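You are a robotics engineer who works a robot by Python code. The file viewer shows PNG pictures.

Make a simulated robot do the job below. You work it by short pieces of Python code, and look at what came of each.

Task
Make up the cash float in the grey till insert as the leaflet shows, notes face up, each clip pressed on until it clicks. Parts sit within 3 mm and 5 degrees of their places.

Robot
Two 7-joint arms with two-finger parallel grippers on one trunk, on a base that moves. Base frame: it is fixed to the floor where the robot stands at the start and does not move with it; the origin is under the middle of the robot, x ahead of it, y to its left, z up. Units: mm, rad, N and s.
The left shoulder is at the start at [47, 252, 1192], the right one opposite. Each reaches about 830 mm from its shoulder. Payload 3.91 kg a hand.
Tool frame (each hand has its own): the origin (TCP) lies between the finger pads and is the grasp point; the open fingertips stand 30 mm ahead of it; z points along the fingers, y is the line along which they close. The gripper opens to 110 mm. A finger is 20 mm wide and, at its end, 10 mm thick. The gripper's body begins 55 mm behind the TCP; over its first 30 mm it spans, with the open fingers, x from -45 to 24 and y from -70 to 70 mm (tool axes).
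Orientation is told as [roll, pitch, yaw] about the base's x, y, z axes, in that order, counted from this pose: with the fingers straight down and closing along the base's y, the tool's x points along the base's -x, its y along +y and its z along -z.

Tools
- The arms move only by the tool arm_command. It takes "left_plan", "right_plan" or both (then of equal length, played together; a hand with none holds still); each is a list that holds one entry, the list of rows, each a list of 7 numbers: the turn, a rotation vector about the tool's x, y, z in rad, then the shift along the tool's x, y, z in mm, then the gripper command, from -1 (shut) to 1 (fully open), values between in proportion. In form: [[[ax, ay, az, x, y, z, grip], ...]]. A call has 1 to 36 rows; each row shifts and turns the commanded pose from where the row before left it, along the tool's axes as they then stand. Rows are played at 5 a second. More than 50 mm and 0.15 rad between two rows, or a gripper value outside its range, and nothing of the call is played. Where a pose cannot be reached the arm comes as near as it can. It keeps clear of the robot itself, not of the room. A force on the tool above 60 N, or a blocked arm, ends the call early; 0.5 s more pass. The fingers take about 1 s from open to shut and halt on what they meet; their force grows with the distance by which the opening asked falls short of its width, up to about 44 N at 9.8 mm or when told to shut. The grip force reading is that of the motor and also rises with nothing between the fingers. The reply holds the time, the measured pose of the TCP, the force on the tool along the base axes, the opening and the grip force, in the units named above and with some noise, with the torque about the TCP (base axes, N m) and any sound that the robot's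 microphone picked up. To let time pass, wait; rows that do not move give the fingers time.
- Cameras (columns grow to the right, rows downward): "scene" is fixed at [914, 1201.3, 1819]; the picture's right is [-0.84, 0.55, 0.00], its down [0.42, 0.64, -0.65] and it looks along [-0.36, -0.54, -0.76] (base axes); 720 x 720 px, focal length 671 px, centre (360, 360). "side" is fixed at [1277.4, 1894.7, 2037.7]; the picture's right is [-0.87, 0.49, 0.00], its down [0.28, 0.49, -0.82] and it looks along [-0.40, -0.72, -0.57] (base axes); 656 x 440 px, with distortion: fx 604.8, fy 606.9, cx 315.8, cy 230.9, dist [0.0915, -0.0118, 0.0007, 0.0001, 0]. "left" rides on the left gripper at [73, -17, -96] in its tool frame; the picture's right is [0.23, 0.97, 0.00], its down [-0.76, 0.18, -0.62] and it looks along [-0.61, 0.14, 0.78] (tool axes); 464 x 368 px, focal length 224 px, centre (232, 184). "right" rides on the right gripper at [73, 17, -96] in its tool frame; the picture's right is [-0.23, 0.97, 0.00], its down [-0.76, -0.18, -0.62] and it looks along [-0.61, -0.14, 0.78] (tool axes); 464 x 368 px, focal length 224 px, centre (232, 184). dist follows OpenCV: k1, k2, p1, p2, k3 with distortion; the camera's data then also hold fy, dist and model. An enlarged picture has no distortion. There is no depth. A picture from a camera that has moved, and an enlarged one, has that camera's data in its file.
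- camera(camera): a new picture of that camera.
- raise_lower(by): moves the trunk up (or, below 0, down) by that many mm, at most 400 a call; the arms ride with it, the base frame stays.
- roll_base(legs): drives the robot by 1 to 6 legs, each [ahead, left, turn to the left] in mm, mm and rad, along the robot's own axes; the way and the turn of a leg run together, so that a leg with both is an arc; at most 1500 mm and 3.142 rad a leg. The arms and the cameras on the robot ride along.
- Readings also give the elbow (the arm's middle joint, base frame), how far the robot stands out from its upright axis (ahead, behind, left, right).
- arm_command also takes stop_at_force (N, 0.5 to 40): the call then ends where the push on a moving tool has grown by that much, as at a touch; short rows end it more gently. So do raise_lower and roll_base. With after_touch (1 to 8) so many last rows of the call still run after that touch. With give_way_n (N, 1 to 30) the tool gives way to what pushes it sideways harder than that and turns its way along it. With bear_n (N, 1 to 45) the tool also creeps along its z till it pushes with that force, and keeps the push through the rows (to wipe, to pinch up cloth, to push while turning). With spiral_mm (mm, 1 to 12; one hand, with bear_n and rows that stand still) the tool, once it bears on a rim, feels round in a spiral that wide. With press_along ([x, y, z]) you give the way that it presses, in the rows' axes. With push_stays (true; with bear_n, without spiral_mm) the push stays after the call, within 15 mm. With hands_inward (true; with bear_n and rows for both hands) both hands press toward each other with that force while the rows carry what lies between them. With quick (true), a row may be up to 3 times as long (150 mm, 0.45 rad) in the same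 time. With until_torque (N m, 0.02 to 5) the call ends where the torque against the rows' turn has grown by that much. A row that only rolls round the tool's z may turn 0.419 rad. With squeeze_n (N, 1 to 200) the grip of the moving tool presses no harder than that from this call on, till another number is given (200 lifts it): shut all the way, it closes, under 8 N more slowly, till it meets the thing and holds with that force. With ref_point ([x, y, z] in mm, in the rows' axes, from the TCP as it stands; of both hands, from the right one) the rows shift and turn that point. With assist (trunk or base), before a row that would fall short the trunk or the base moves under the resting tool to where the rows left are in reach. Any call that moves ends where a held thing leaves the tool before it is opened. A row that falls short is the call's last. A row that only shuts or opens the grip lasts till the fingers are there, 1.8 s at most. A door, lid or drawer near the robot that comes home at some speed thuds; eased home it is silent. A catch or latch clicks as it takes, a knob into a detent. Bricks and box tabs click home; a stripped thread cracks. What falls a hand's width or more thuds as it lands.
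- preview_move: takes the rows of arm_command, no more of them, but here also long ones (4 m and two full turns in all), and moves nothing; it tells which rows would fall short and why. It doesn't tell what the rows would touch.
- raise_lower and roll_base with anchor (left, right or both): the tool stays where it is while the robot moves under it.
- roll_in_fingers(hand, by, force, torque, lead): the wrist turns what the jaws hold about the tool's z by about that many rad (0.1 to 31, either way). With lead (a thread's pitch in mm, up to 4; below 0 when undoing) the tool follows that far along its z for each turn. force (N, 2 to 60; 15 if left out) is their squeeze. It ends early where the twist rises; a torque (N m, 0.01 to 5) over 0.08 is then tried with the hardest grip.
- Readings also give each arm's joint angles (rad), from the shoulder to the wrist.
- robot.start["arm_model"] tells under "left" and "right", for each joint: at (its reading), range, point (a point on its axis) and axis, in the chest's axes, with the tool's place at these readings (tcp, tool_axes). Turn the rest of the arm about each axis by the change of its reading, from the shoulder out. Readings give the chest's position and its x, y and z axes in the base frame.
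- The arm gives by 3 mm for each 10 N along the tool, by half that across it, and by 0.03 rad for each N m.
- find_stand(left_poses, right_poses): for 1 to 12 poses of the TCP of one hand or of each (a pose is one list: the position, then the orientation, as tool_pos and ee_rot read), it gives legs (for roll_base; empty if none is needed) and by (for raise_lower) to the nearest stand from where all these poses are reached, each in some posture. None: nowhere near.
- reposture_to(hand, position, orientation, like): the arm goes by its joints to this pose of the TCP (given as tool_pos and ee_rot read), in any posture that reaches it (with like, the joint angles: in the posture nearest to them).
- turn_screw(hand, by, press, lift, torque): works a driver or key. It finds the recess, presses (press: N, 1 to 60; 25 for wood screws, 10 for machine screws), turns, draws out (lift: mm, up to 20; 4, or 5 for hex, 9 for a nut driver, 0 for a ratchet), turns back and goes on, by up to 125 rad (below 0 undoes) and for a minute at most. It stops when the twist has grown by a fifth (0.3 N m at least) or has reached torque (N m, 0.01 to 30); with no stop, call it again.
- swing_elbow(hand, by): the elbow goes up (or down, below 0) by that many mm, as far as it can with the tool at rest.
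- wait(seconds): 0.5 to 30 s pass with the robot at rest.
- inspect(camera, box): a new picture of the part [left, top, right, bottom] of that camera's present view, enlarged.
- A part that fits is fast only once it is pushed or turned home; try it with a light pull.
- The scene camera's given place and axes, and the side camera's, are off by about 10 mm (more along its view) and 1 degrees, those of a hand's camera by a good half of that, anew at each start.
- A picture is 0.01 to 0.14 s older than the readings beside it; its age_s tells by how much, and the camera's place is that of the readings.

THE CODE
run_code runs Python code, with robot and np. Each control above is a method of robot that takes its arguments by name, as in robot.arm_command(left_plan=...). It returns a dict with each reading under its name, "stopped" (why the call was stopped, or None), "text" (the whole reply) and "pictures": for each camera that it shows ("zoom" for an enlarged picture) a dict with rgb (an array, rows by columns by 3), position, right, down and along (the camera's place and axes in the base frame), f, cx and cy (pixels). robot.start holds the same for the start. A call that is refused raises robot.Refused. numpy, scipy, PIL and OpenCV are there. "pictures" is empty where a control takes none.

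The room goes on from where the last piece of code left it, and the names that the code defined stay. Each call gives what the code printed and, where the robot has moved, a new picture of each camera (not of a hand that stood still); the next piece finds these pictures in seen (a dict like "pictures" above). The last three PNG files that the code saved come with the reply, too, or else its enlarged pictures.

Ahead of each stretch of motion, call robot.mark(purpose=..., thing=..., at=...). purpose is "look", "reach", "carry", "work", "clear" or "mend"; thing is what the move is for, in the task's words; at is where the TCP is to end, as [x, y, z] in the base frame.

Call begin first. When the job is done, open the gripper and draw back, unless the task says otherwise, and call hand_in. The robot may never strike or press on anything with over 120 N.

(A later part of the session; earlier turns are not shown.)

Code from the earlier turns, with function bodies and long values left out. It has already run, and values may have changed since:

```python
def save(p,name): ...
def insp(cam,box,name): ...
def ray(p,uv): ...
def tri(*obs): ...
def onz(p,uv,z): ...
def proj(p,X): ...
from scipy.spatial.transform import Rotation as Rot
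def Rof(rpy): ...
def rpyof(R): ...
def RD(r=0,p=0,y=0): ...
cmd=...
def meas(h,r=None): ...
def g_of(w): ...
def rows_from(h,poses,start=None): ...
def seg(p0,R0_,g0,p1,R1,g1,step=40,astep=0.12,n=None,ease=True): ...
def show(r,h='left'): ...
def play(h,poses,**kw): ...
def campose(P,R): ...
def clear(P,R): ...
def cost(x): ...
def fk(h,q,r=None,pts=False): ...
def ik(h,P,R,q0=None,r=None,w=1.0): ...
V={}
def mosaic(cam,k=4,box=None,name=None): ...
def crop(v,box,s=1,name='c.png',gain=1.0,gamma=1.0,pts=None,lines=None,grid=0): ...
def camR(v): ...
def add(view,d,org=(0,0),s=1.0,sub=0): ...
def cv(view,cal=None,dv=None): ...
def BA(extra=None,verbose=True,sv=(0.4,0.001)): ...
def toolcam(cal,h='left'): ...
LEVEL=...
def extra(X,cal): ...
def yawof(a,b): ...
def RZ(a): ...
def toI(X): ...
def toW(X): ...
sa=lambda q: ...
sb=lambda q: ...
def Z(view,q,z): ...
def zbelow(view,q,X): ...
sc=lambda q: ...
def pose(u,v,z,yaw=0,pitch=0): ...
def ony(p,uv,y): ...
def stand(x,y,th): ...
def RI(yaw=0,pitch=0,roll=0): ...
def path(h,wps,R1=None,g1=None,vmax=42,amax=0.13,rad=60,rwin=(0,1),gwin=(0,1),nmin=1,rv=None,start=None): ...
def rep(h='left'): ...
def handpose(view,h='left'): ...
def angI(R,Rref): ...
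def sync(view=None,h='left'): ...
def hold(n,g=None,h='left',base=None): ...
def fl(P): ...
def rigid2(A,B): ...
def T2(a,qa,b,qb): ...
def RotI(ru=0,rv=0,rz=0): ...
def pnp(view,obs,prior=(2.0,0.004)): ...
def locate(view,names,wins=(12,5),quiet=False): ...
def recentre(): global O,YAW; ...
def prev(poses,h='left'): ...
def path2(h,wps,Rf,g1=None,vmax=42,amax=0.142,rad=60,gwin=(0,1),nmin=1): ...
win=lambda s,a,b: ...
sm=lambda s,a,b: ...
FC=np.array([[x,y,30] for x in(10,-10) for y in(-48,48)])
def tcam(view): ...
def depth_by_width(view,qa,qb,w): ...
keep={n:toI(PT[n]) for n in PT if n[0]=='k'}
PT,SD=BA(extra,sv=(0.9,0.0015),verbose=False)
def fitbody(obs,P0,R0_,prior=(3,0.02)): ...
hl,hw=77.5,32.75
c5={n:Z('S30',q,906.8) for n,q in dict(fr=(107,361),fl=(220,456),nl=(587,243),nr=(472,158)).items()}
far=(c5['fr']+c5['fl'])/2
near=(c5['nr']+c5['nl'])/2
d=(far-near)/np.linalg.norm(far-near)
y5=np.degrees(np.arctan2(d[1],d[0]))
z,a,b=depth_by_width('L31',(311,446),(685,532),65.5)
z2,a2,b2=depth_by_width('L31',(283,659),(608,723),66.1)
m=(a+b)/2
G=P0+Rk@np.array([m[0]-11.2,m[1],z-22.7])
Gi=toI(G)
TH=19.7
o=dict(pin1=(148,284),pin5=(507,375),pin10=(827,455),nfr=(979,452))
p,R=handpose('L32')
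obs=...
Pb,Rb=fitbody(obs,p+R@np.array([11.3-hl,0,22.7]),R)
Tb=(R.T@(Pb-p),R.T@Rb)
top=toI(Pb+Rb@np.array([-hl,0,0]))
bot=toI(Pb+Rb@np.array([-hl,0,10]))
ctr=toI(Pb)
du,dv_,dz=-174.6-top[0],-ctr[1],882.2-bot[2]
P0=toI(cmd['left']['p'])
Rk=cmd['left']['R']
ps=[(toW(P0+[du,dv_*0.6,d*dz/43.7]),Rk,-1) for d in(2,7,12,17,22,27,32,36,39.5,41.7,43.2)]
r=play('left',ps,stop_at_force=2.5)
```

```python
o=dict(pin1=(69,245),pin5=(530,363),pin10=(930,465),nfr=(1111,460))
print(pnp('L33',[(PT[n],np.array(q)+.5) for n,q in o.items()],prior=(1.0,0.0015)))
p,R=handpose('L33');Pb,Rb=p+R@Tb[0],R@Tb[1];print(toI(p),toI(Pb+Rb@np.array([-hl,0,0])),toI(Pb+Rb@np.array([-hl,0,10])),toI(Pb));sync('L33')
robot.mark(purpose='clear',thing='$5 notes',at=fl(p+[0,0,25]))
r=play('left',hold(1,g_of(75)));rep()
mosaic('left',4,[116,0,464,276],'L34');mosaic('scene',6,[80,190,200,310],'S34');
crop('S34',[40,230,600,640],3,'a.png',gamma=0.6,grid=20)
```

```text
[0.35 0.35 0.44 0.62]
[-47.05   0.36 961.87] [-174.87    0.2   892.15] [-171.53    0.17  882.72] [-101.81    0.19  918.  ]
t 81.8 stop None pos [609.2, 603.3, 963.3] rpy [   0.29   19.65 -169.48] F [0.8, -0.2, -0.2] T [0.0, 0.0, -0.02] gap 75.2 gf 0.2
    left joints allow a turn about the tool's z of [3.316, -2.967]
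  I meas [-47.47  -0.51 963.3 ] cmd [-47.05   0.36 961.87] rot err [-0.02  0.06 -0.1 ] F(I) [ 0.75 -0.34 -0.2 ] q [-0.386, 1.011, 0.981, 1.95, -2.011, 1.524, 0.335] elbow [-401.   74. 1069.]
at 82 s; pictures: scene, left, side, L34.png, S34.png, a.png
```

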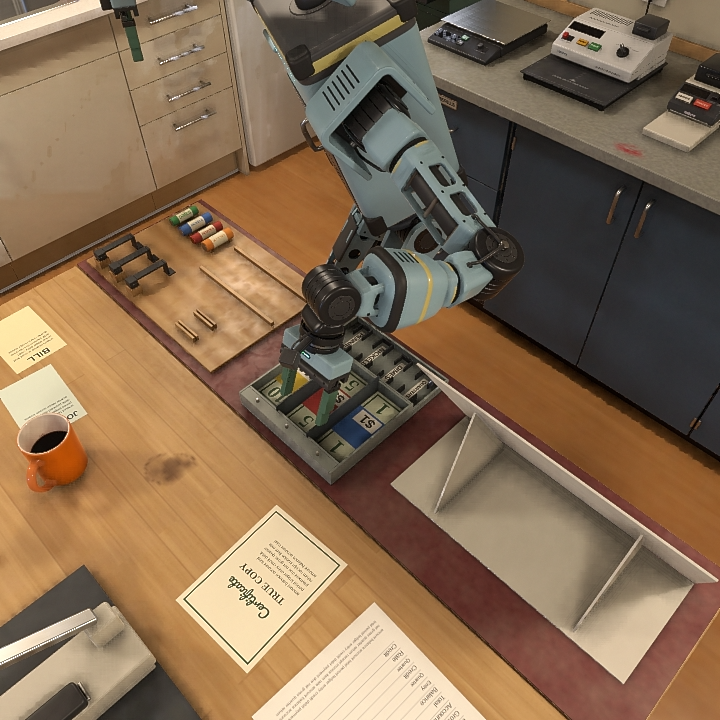

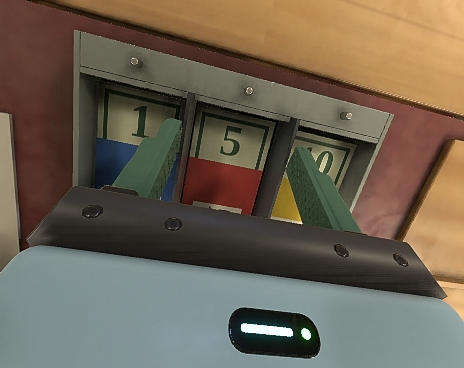

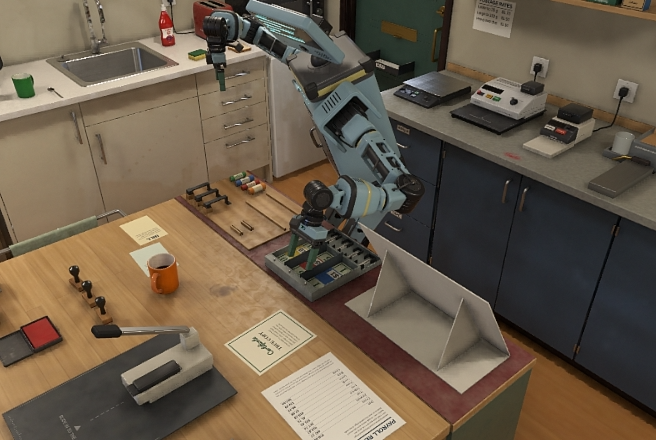

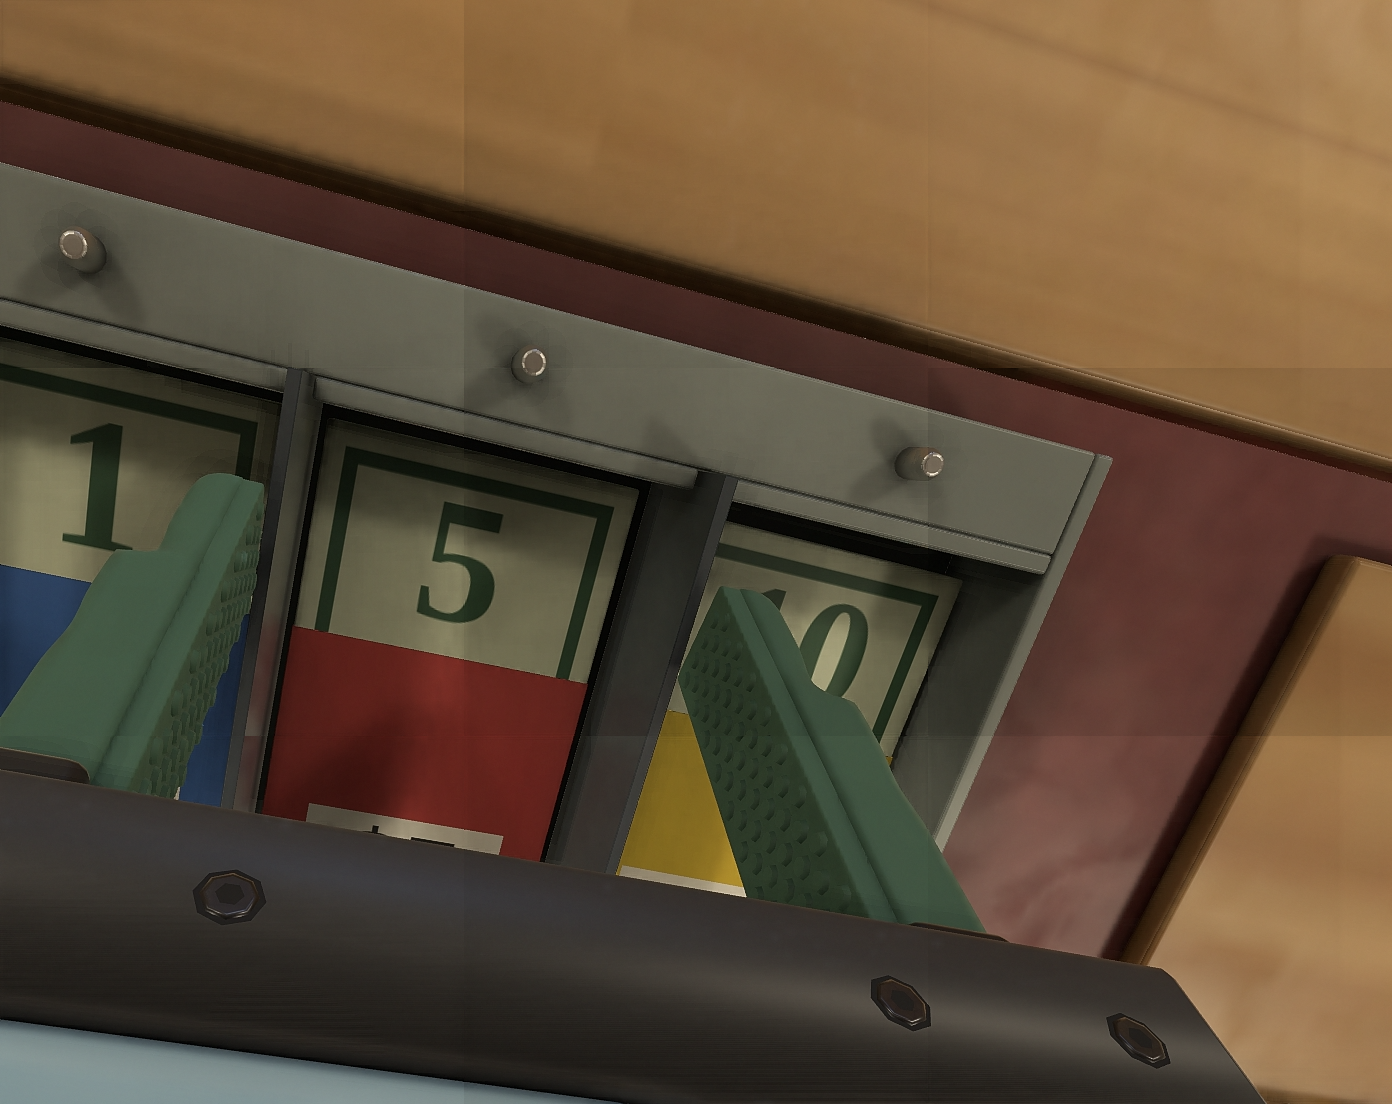

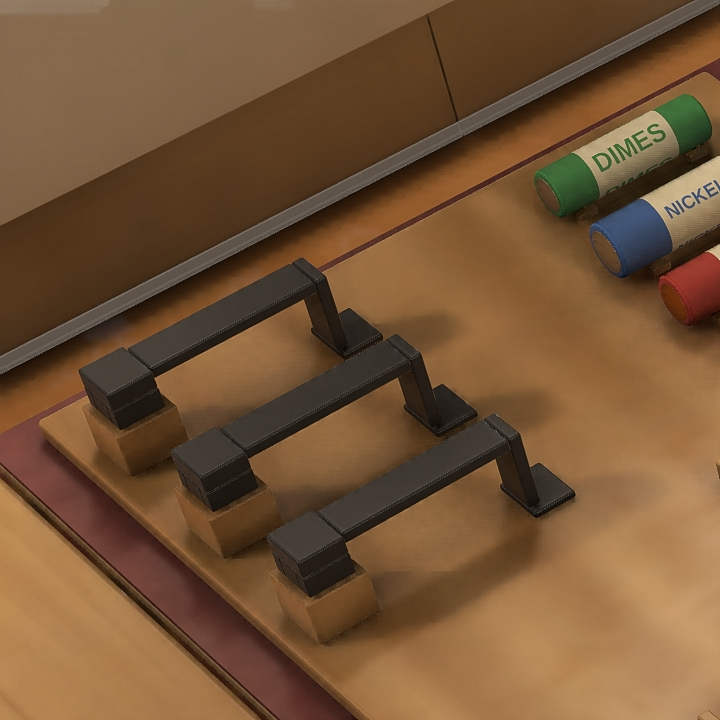

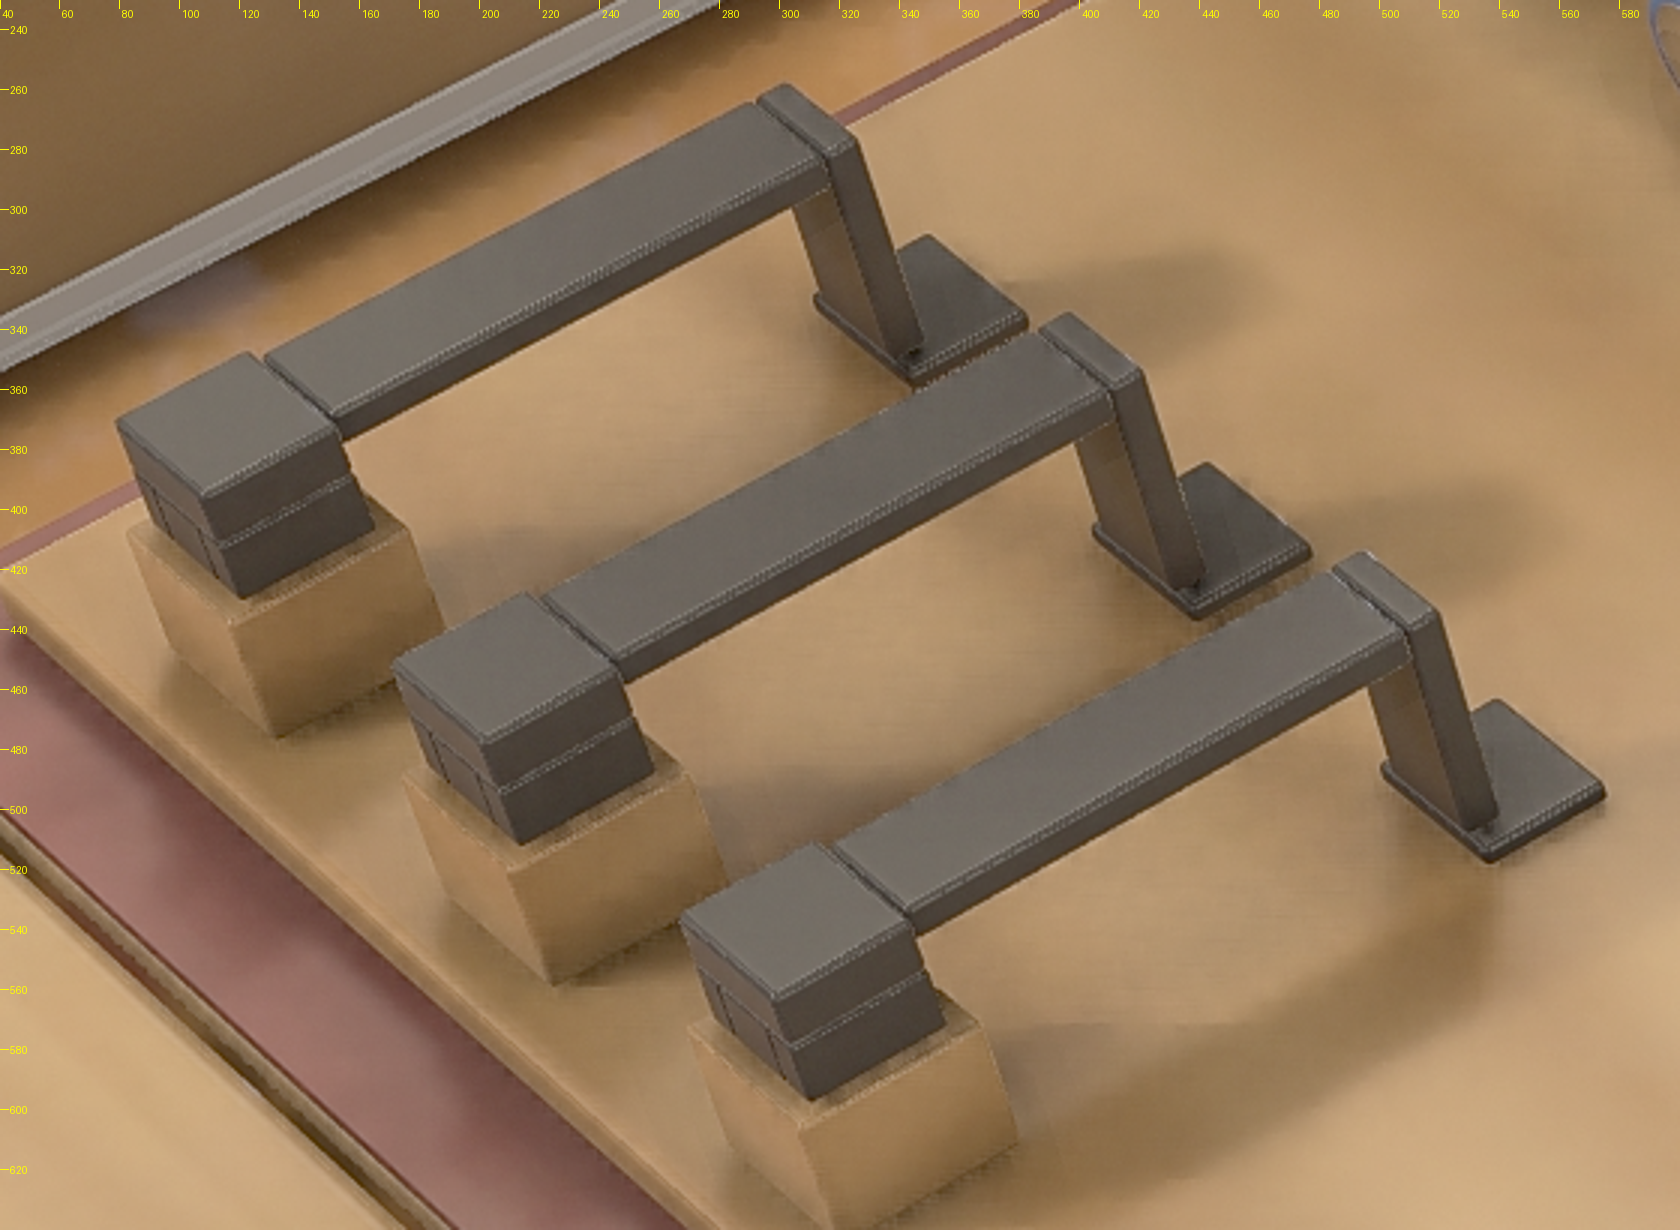

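```python
o=dict(pin1=(73,244),pin5=(533,362),pin10=(932,464),nfr=(1113,458))
print(pnp('L34',[(PT[n],np.array(q)+.5) for n,q in o.items()],prior=(1.0,0.0015)))
print('$5 strap far',Z('L34',(292,626),892.6),Z('L34',(587,684),892.6))
print('hub',toI(PT['c3fr']),toI(PT['c3fl']))
s34=lambda q:(np.array(q)+.5)/3+(40,230)
HUB={3:dict(fr=(680,919),fl=(779,999),nl=(915,922),nr=(818,841),lr=(1367,550),ll=(1438,611),bot=(812,1103),foot=(1490,864)),
     2:dict(fr=(391,664),fl=(487,743),nl=(622,668),nr=(528,590),lr=(1069,311),ll=(1141,371),bot=(521,846),foot=(1198,621)),
     1:dict(fr=(115,420),fl=(207,497),nl=(341,424),nr=(248,350),lr=(787,82),ll=(857,141),bot=(243,601),foot=(916,386))}
zh=920.5;CL={}
for k,d in HUB.items():
    c={n:Z('S34',s34(q),zh) for n,q in d.items() if n not in('bot','foot')}
    ctr=np.mean([c[n] for n in('fr','fl','nl','nr')],0);e=ctr-(c['lr']+c['ll'])/2
    CL[k]=(ctr,np.degrees(np.arctan2(e[1],e[0])));print(k,ctr,CL[k][1],np.linalg.norm(e),np.linalg.norm(c['fr']-c['fl']),np.linalg.norm(c['fl']-c['nl']),zbelow('S34',s34(d['bot']),toW(c['fl'])))
```

```text
[0.53 0.49 0.38 0.36]
$5 strap far [-59.89  33.9  892.6 ] [-59.39 -32.2  892.6 ]
hub [  -3.24 -497.08  920.23] [  -3.57 -478.68  919.94]
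3 [ -12.5 -487.   920.5] 0.24104052456445355 79.40965669666896 19.055068335510303 17.39166945705091 905.1272825733813
2 [ -12.43 -547.05  920.5 ] 0.2394113229704996 79.14581421731442 19.460909926000433 17.49866511901526 905.3054755536805
1 [ -12.34 -607.06  920.5 ] 0.019262115536000032 79.0784736652024 19.618351195692963 17.596647621372554 905.1521389724594
at 82 s; pictures: none, as the robot has not moved
```

```python
sync('L34');P0=toI(cmd['left']['p']);c=CL[3][0]
robot.mark(purpose='reach',thing='first clip',at=fl(toW([c[0],c[1],939])))
ps=path2('left',[toW(P0+[-3,-8,28]),toW([c[0],c[1],990]),toW([c[0],c[1],960])],lambda s:RI(180,19.6*(1-sm(s,0.05,0.7))),g1=g_of(32),gwin=(0.15,0.6),rad=[22,25])
prev(ps)
r=play('left',ps,squeeze_n=200);rep()
mosaic('left',4,[116,0,464,276],'L35');
```

```text
15 every row is in reach
t 85.3 stop None pos [732.6, 128.2, 961.7] rpy [  -0.11    0.   -169.94] F [-0.1, -0.2, -0.3] T [0.02, -0.01, 0.0] gap 32.6 gf 0.2
    left joints allow a turn about the tool's z of [4.189, -1.571]
  I meas [ -11.23 -490.03  961.7 ] cmd [ -12.5 -487.   960. ] rot err [ 0.11 -0.   -0.27] F(I) [-0.13 -0.18 -0.3 ] q [-0.988, 2.566, 1.112, 1.522, -1.36, 1.25, 1.311] elbow [-115. -215. 1241.]
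at 85 s; pictures: scene, left, side, L35.png
```

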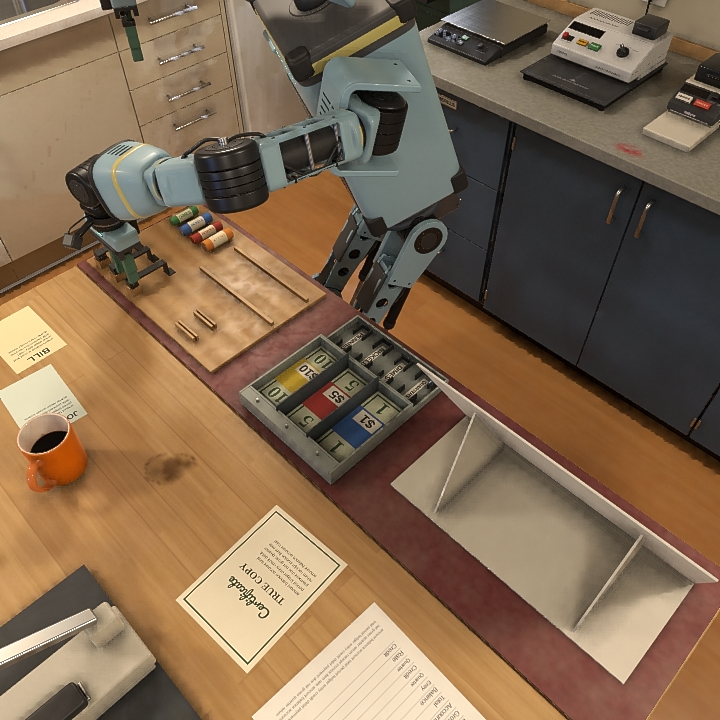

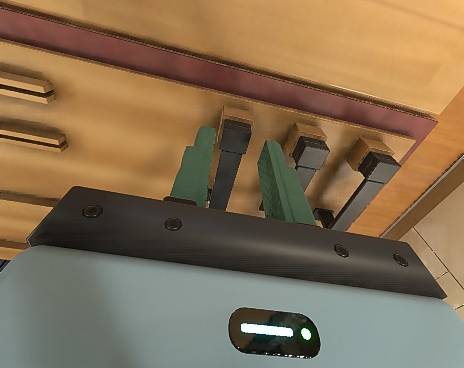

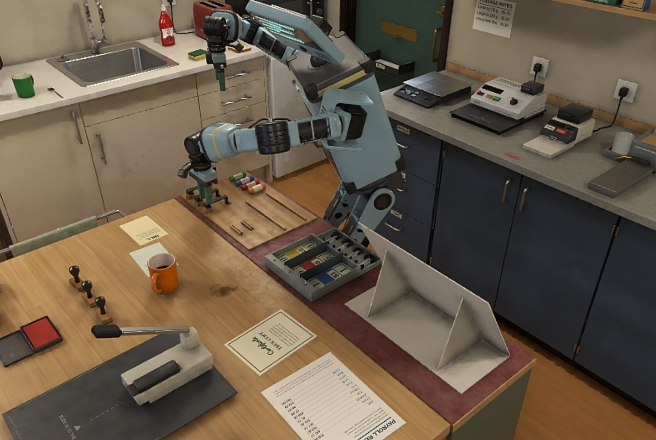

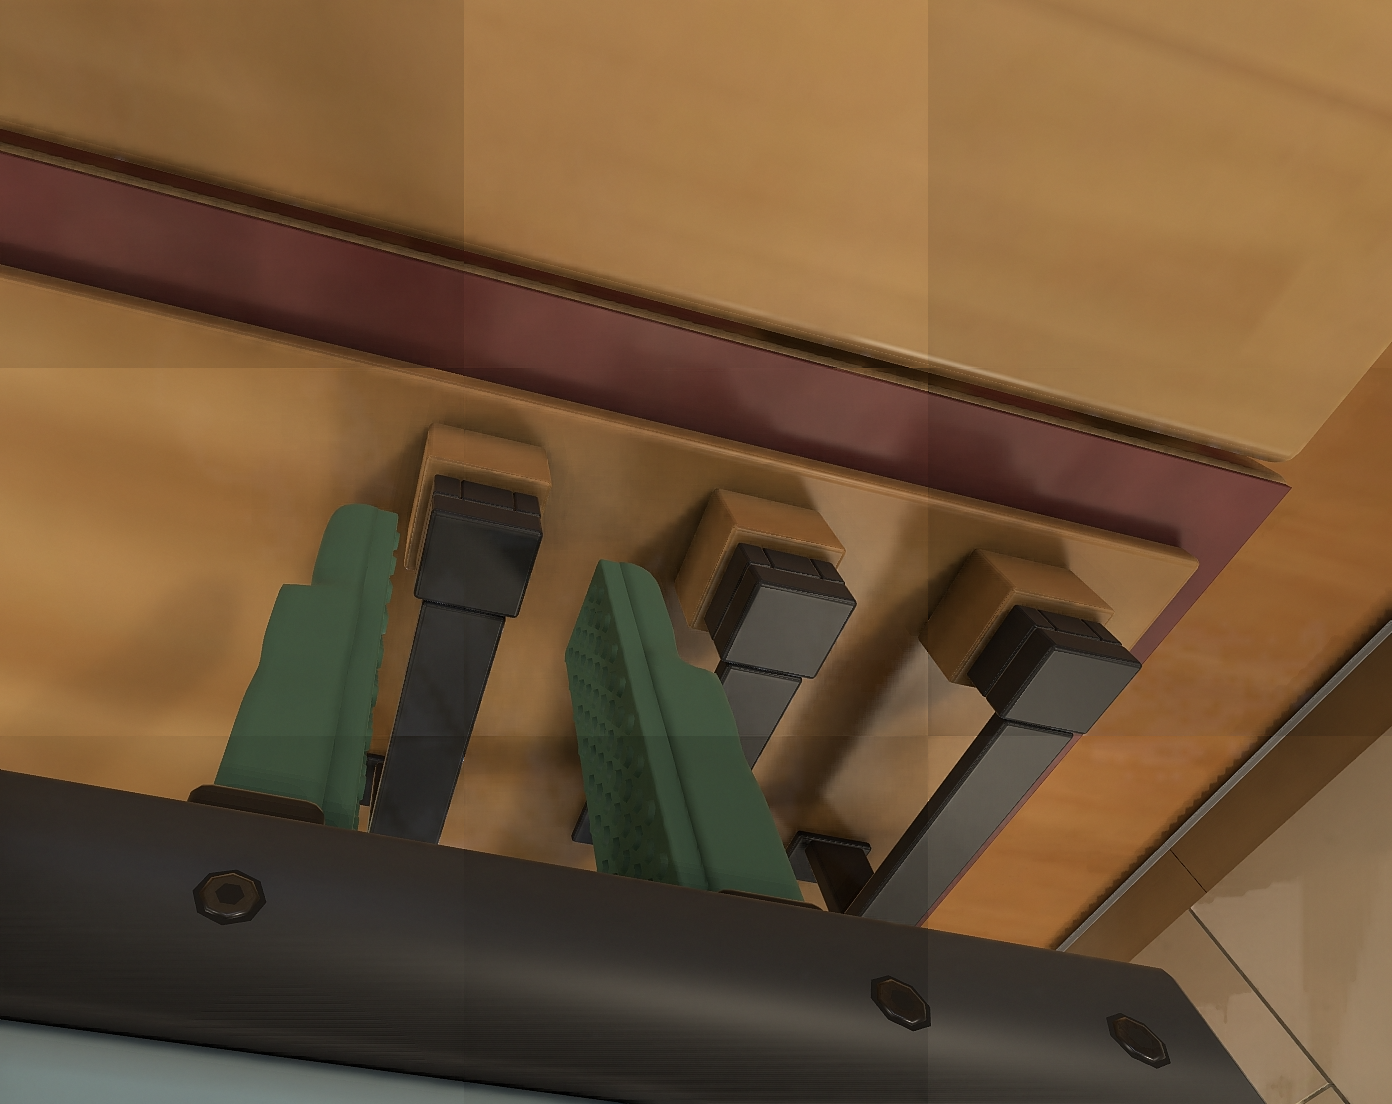

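```python
L35h={3:dict(fl=(432,510),fr=(543,534),nr=(517,617),nl=(414,595)),2:dict(fl=(760,584),fr=(856,603),nr=(816,679),nl=(722,660)),1:dict(fl=(1055,648),fr=(1142,665),nr=(1088,734),nl=(1002,716))}
for k in(1,2,3):
    add('L35',{f'h{k}{n}':q for n,q in L35h[k].items()});add('S34',{f'h{k}{n}':HUB[k][n] for n in L35h[k]},(40,230),3)
LEVEL.append([f'h{k}{n}' for k in(1,2,3) for n in('fl','fr','nl','nr')])
PT,SD=BA(extra,sv=(0.9,0.0015),verbose=False);recentre()
for n in keep: PT.setdefault(n,toW(keep[n]))
for k in(1,2,3):
    c=np.array([toI(PT[f'h{k}{n}']) for n in('fl','fr','nr','nl')]);CL[k]=(c.mean(0),CL[k][1]);print(k,c.mean(0),np.linalg.norm(c-np.roll(c,1,0),axis=1))
p,R=handpose('L35');print('hand',toI(p),angI(R,RI(180)),V['L35']['dv'])
for n in('pin1','pin5','pin10','nfr'): print(n,toI(PT[n]))
print('arm dir',Z('L35',(421,601),920.5),Z('L35',(504,618),920.5),Z('L35',(372,830),920.5),Z('L35',(439,843),920.5))
```

```text
frame 10.308073317762252 [655.83 612.22   0.  ] 0.23123669842625816
1 [ -12.92 -609.13  919.17] [16.95 18.72 17.27 19.59]
2 [ -13.17 -548.94  919.19] [17.08 18.82 17.43 19.58]
3 [ -13.06 -488.55  919.22] [17.14 19.76 17.34 19.57]
hand [ -11.14 -489.58  960.49] [ 0.11 -0.03 -0.28] [-0.23 -0.78  0.18  0.   -0.   -0.  ]
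pin1 [ -0.32  74.99 921.62]
pin5 [ -0.15   0.02 921.65]
pin10 [ -0.14 -75.03 921.68]
nfr [   9.59 -114.63  913.62]
arm dir [ -21.64 -480.08  920.5 ] [ -21.61 -495.72  920.5 ] [ -81.16 -480.95  920.5 ] [ -81.66 -496.33  920.5 ]
at 85 s; pictures: none, as the robot has not moved
```

```python
sync('L35');c=CL[3][0]
ps=path('left',[toW([c[0],c[1],938.3])],RI(180.3),vmax=11,rwin=(0,.5))
r=play('left',ps+hold(1,base=ps[-1]))
r=play('left',hold(1,-1));rep()
assert 16<r['left_finger_gap']<22
mosaic('left',6,[155,92,310,215],'L36')
robot.mark(purpose='carry',thing='first clip',at=fl(toW([0,-75,948])))
ps=path('left',[toW([c[0],c[1],985]),toW([0,-75,1005]),toW([0,-75,962])],RI(180),rad=[30,30],vmax=42)
CC=np.array([[x,y,z] for x,z in((9,35),(-94,56),(-76,56)) for y in(-10,10)])
prev(ps);print([(int(toI(P)[1]),round(min((P+R@q)[2] for q in CC))) for P,R,g in ps])
```

```text
t 86.4 stop None pos [729.7, 130.4, 938.2] rpy [  -0.11    0.   -169.42] F [-0.7, 0.0, 0.6] T [0.0, -0.01, -0.01] gap 32.6 gf 0.0
    left joints allow a turn about the tool's z of [4.363, -1.571]
t 86.9 stop None pos [729.2, 129.6, 938.3] rpy [  -0.06   -0.06 -168.97] F [0.5, 1.2, 0.2] T [-0.02, 0.01, 0.03] gap 19.3 gf 43.6
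    left joints allow a turn about the tool's z of [4.363, -1.571]
  I meas [ -14.17 -487.96  938.3 ] cmd [ -13.06 -488.55  938.3 ] rot err [0.06 0.06 0.43] F(I) [0.71 1.09 0.2 ] q [-1.03, 2.56, 1.108, 1.531, -1.398, 1.218, 1.342] elbow [-111. -210. 1228.]
14 every row is in reach
[(-488, 896), (-481, 921), (-444, 931), (-404, 933), (-364, 935), (-324, 937), (-284, 939), (-244, 941), (-204, 943), (-164, 945), (-124, 947), (-84, 943), (-75, 919), (-75, 906)]
at 87 s; pictures: scene, left, side, L36.png
```

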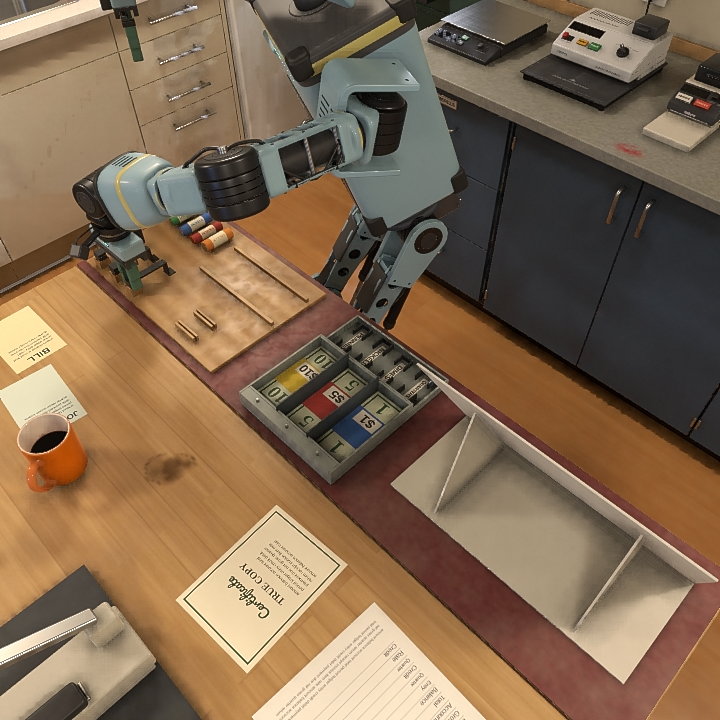

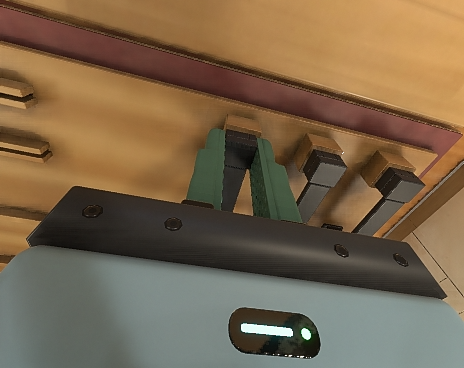

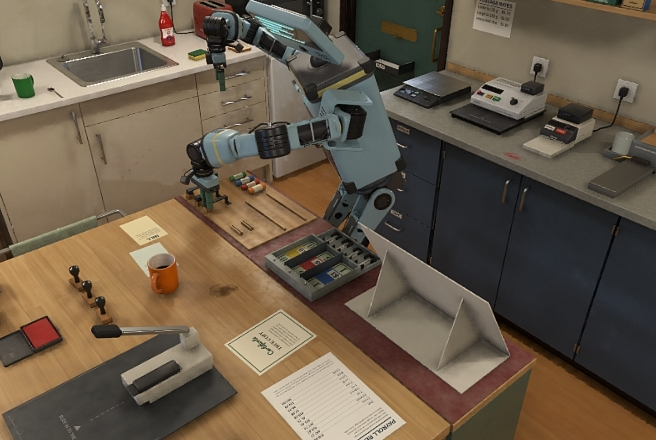

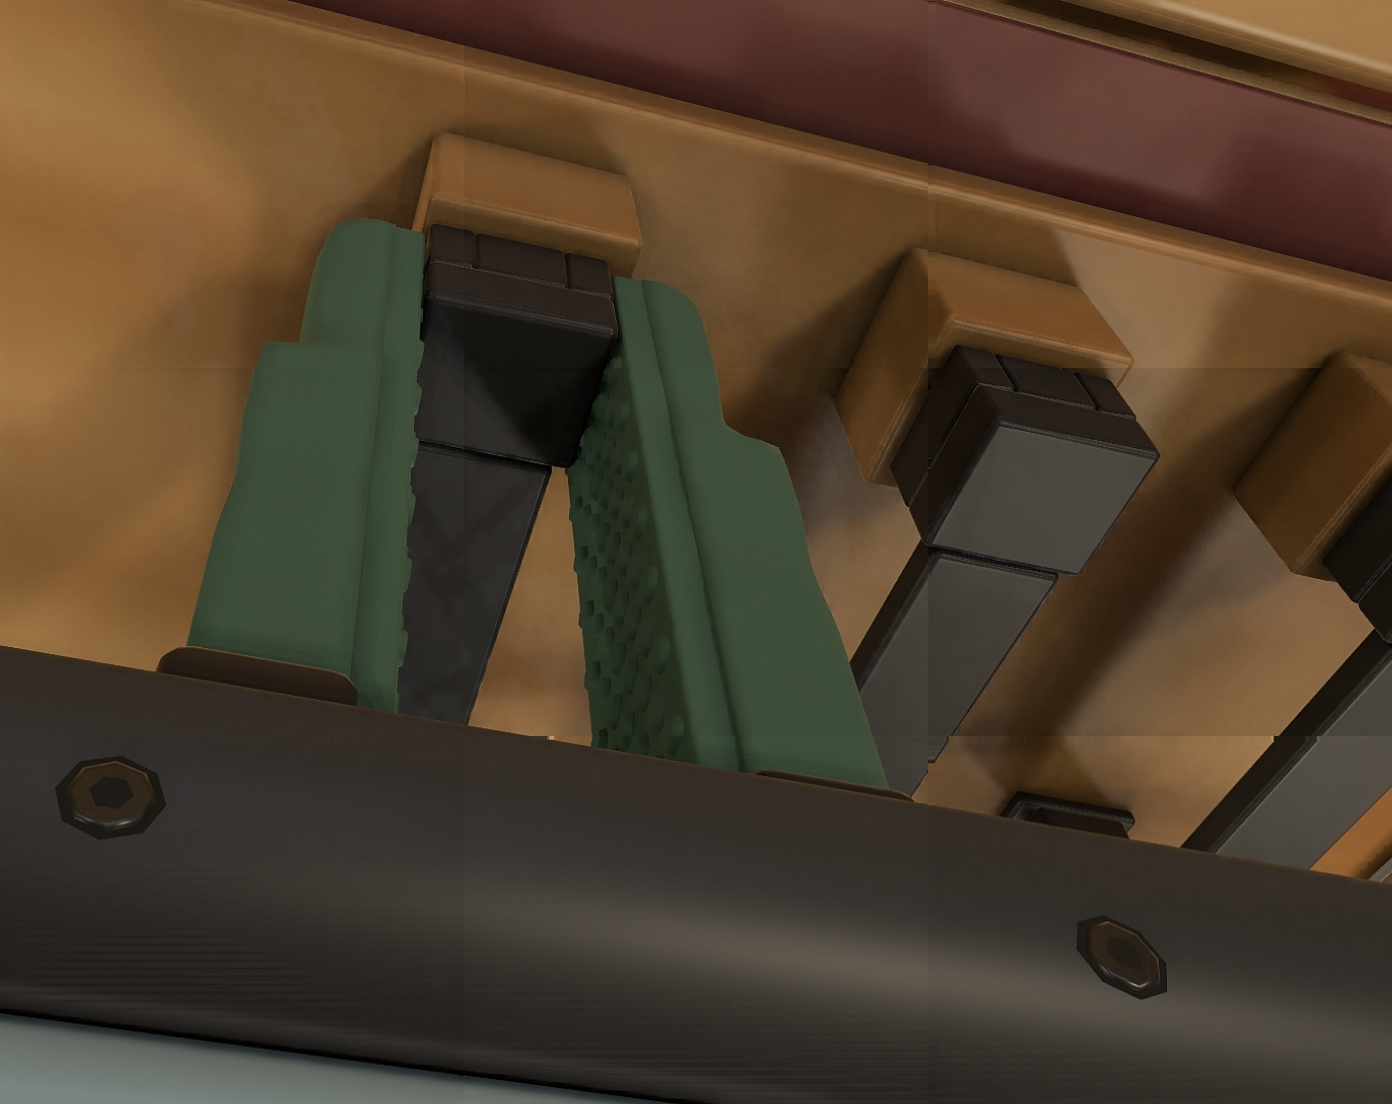

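```python
r=play('left',ps);rep()
mosaic('left',4,[0,0,464,276],'L37');mosaic('scene',6,[210,330,330,450],'S37');
```

```text
t 90.2 stop None pos [666.2, 537.8, 958.2] rpy [   0.06    0.11 -169.42] F [0.9, -0.2, -0.3] T [-0.04, -0.03, -0.01] gap 19.0 gf 44.2
    left joints allow a turn about the tool's z of [3.491, -2.443]
  I meas [ -3.11 -75.07 958.2 ] cmd [ -0. -75. 962.] rot err [-0.06 -0.11  0.27] F(I) [ 0.85 -0.36 -0.3 ] q [-0.627, 1.546, 0.871, 1.695, -1.599, 1.457, 0.555] elbow [-280.   58. 1186.]
at 90 s; pictures: scene, left, side, L37.png, S37.png
```

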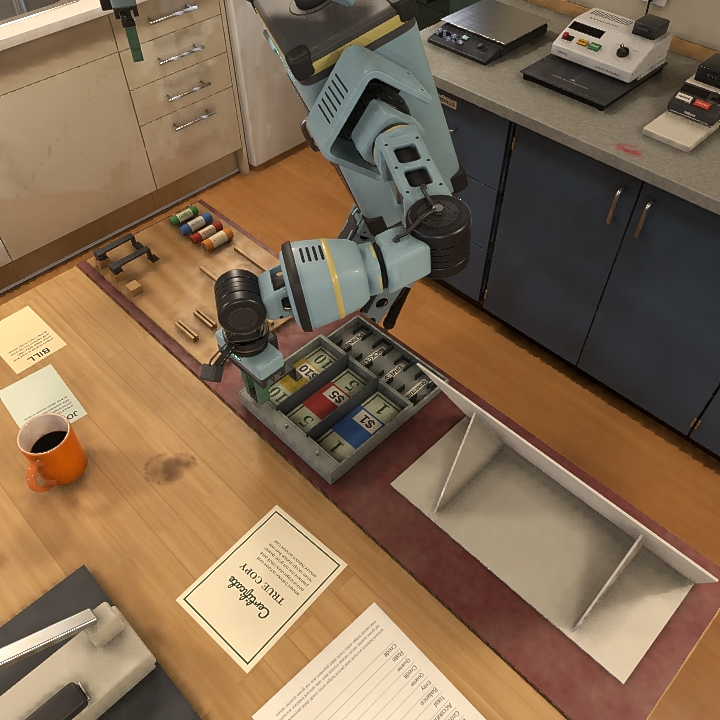

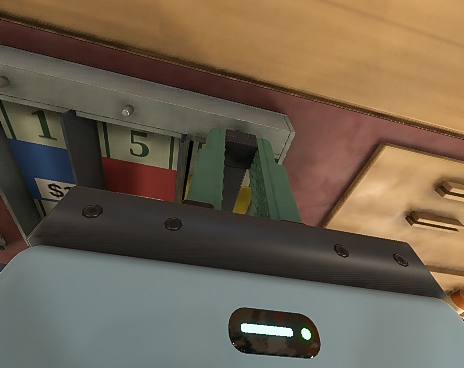

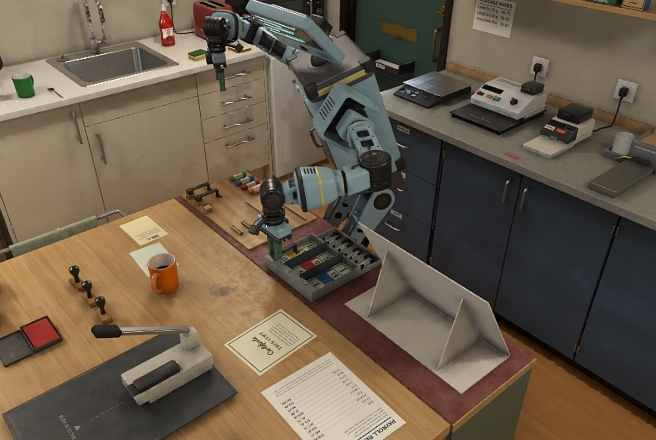

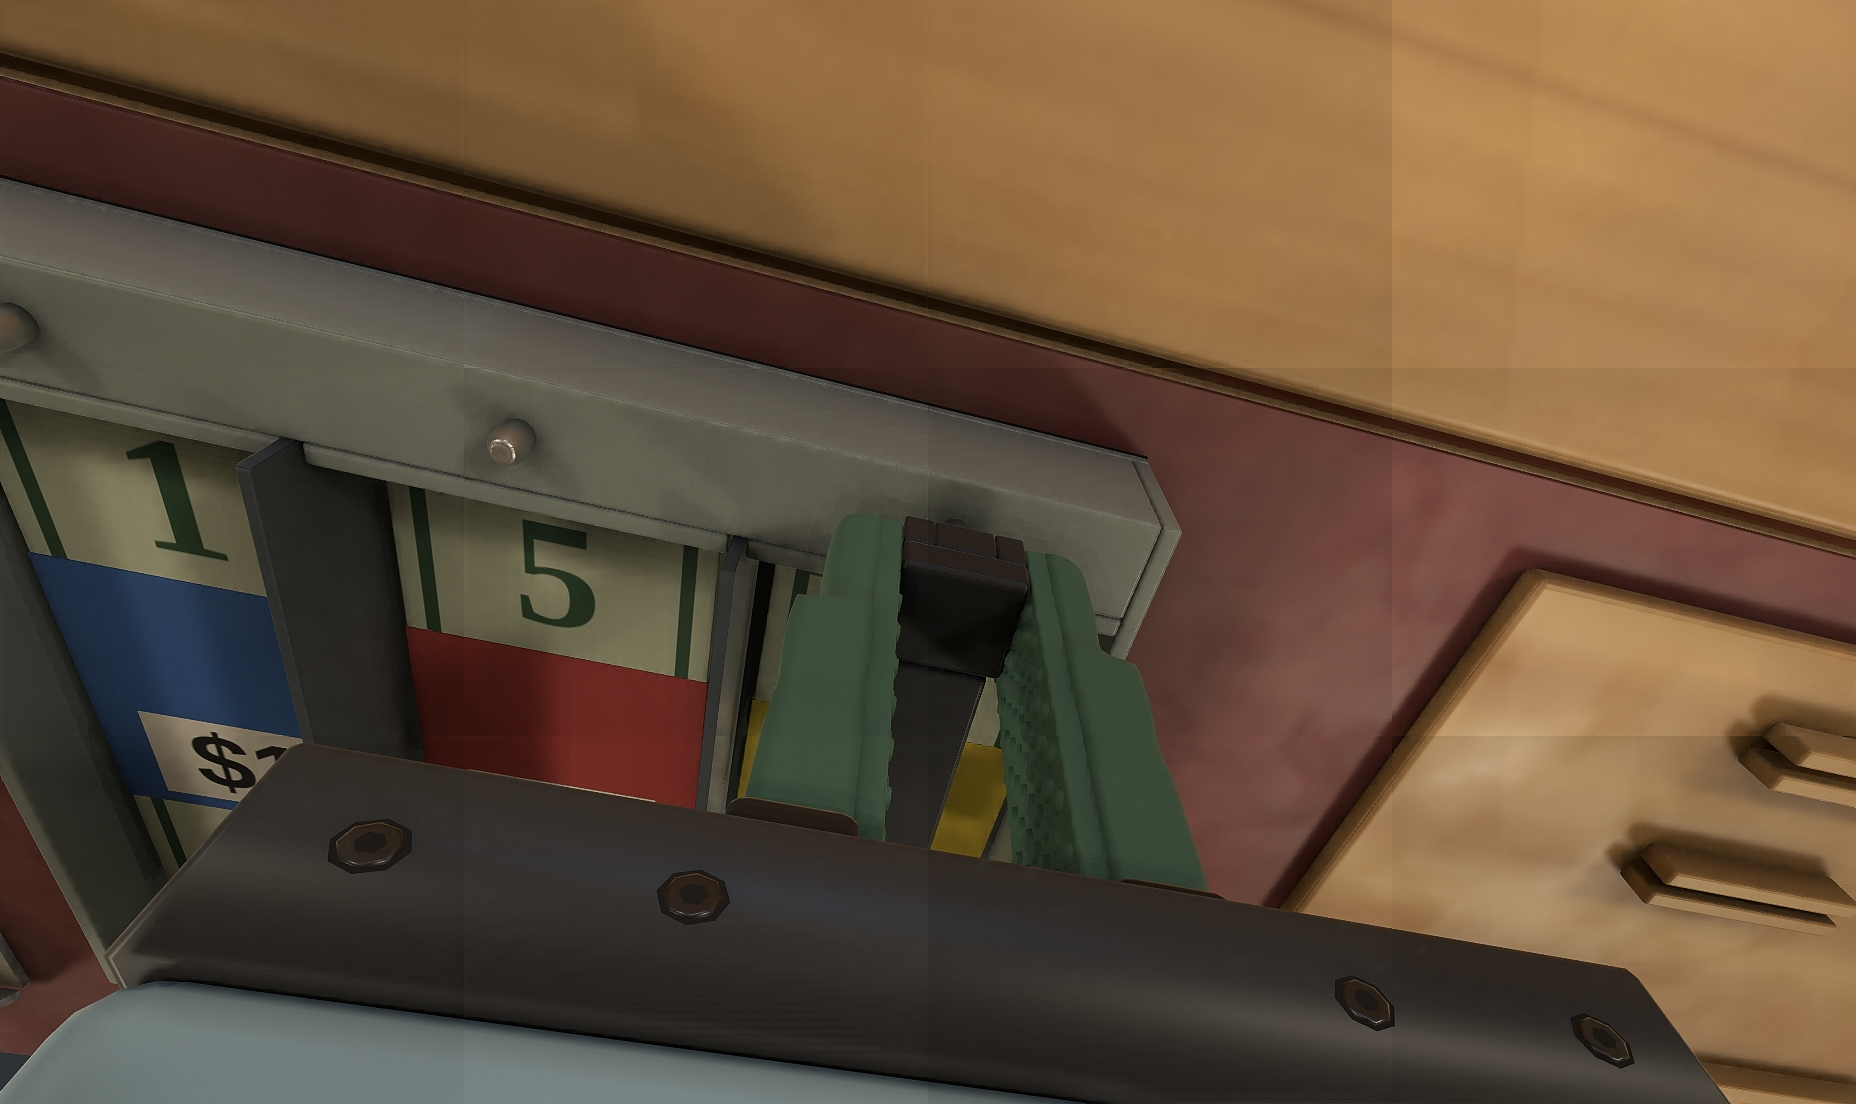

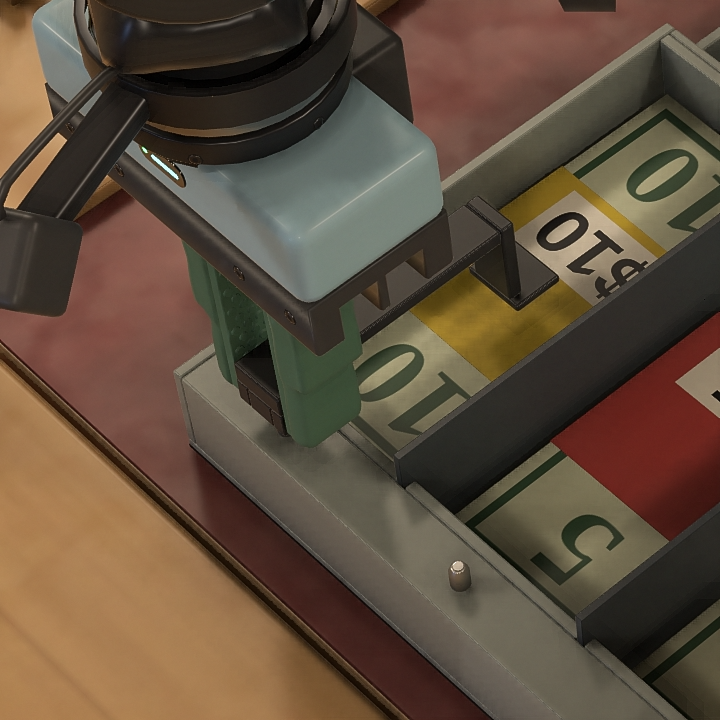

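```python
obs=[(PT['pin5'],(502.5,451.5)),(PT['nfr'],(1182.5,532.5)),(toW([-59.89,33.9,892.6]),(407.5,626.5)),(toW([-59.39,-32.2,892.6]),(707.5,681.5)),(toW([-60.1,108.44,892.6]),(30.5,552.5)),(toW([-100.,98.08,892.6]),(138.5,711.5))]
print(pnp('L37',[(X,np.array(q)) for X,q in obs],prior=(1.0,0.0015)))
p,R=handpose('L37');print('hand',toI(p),angI(R,RI(180)))
crop('L37',[860,480,1080,720],5,'a.png',gamma=0.5,grid=20,pts=proj(cv('L37'),toW([[3,-75,913.7],[0,-72,913.7],[0,-78,913.7]])))
crop('S37',[200,320,380,470],7,'b.png',gamma=0.5,grid=20)
```

```text
[0.28 0.4  1.73 1.   0.74 1.96]
hand [ -3.34 -74.71 958.85] [-0.04 -0.11  0.24]
at 90 s; pictures: a.png, b.png
```

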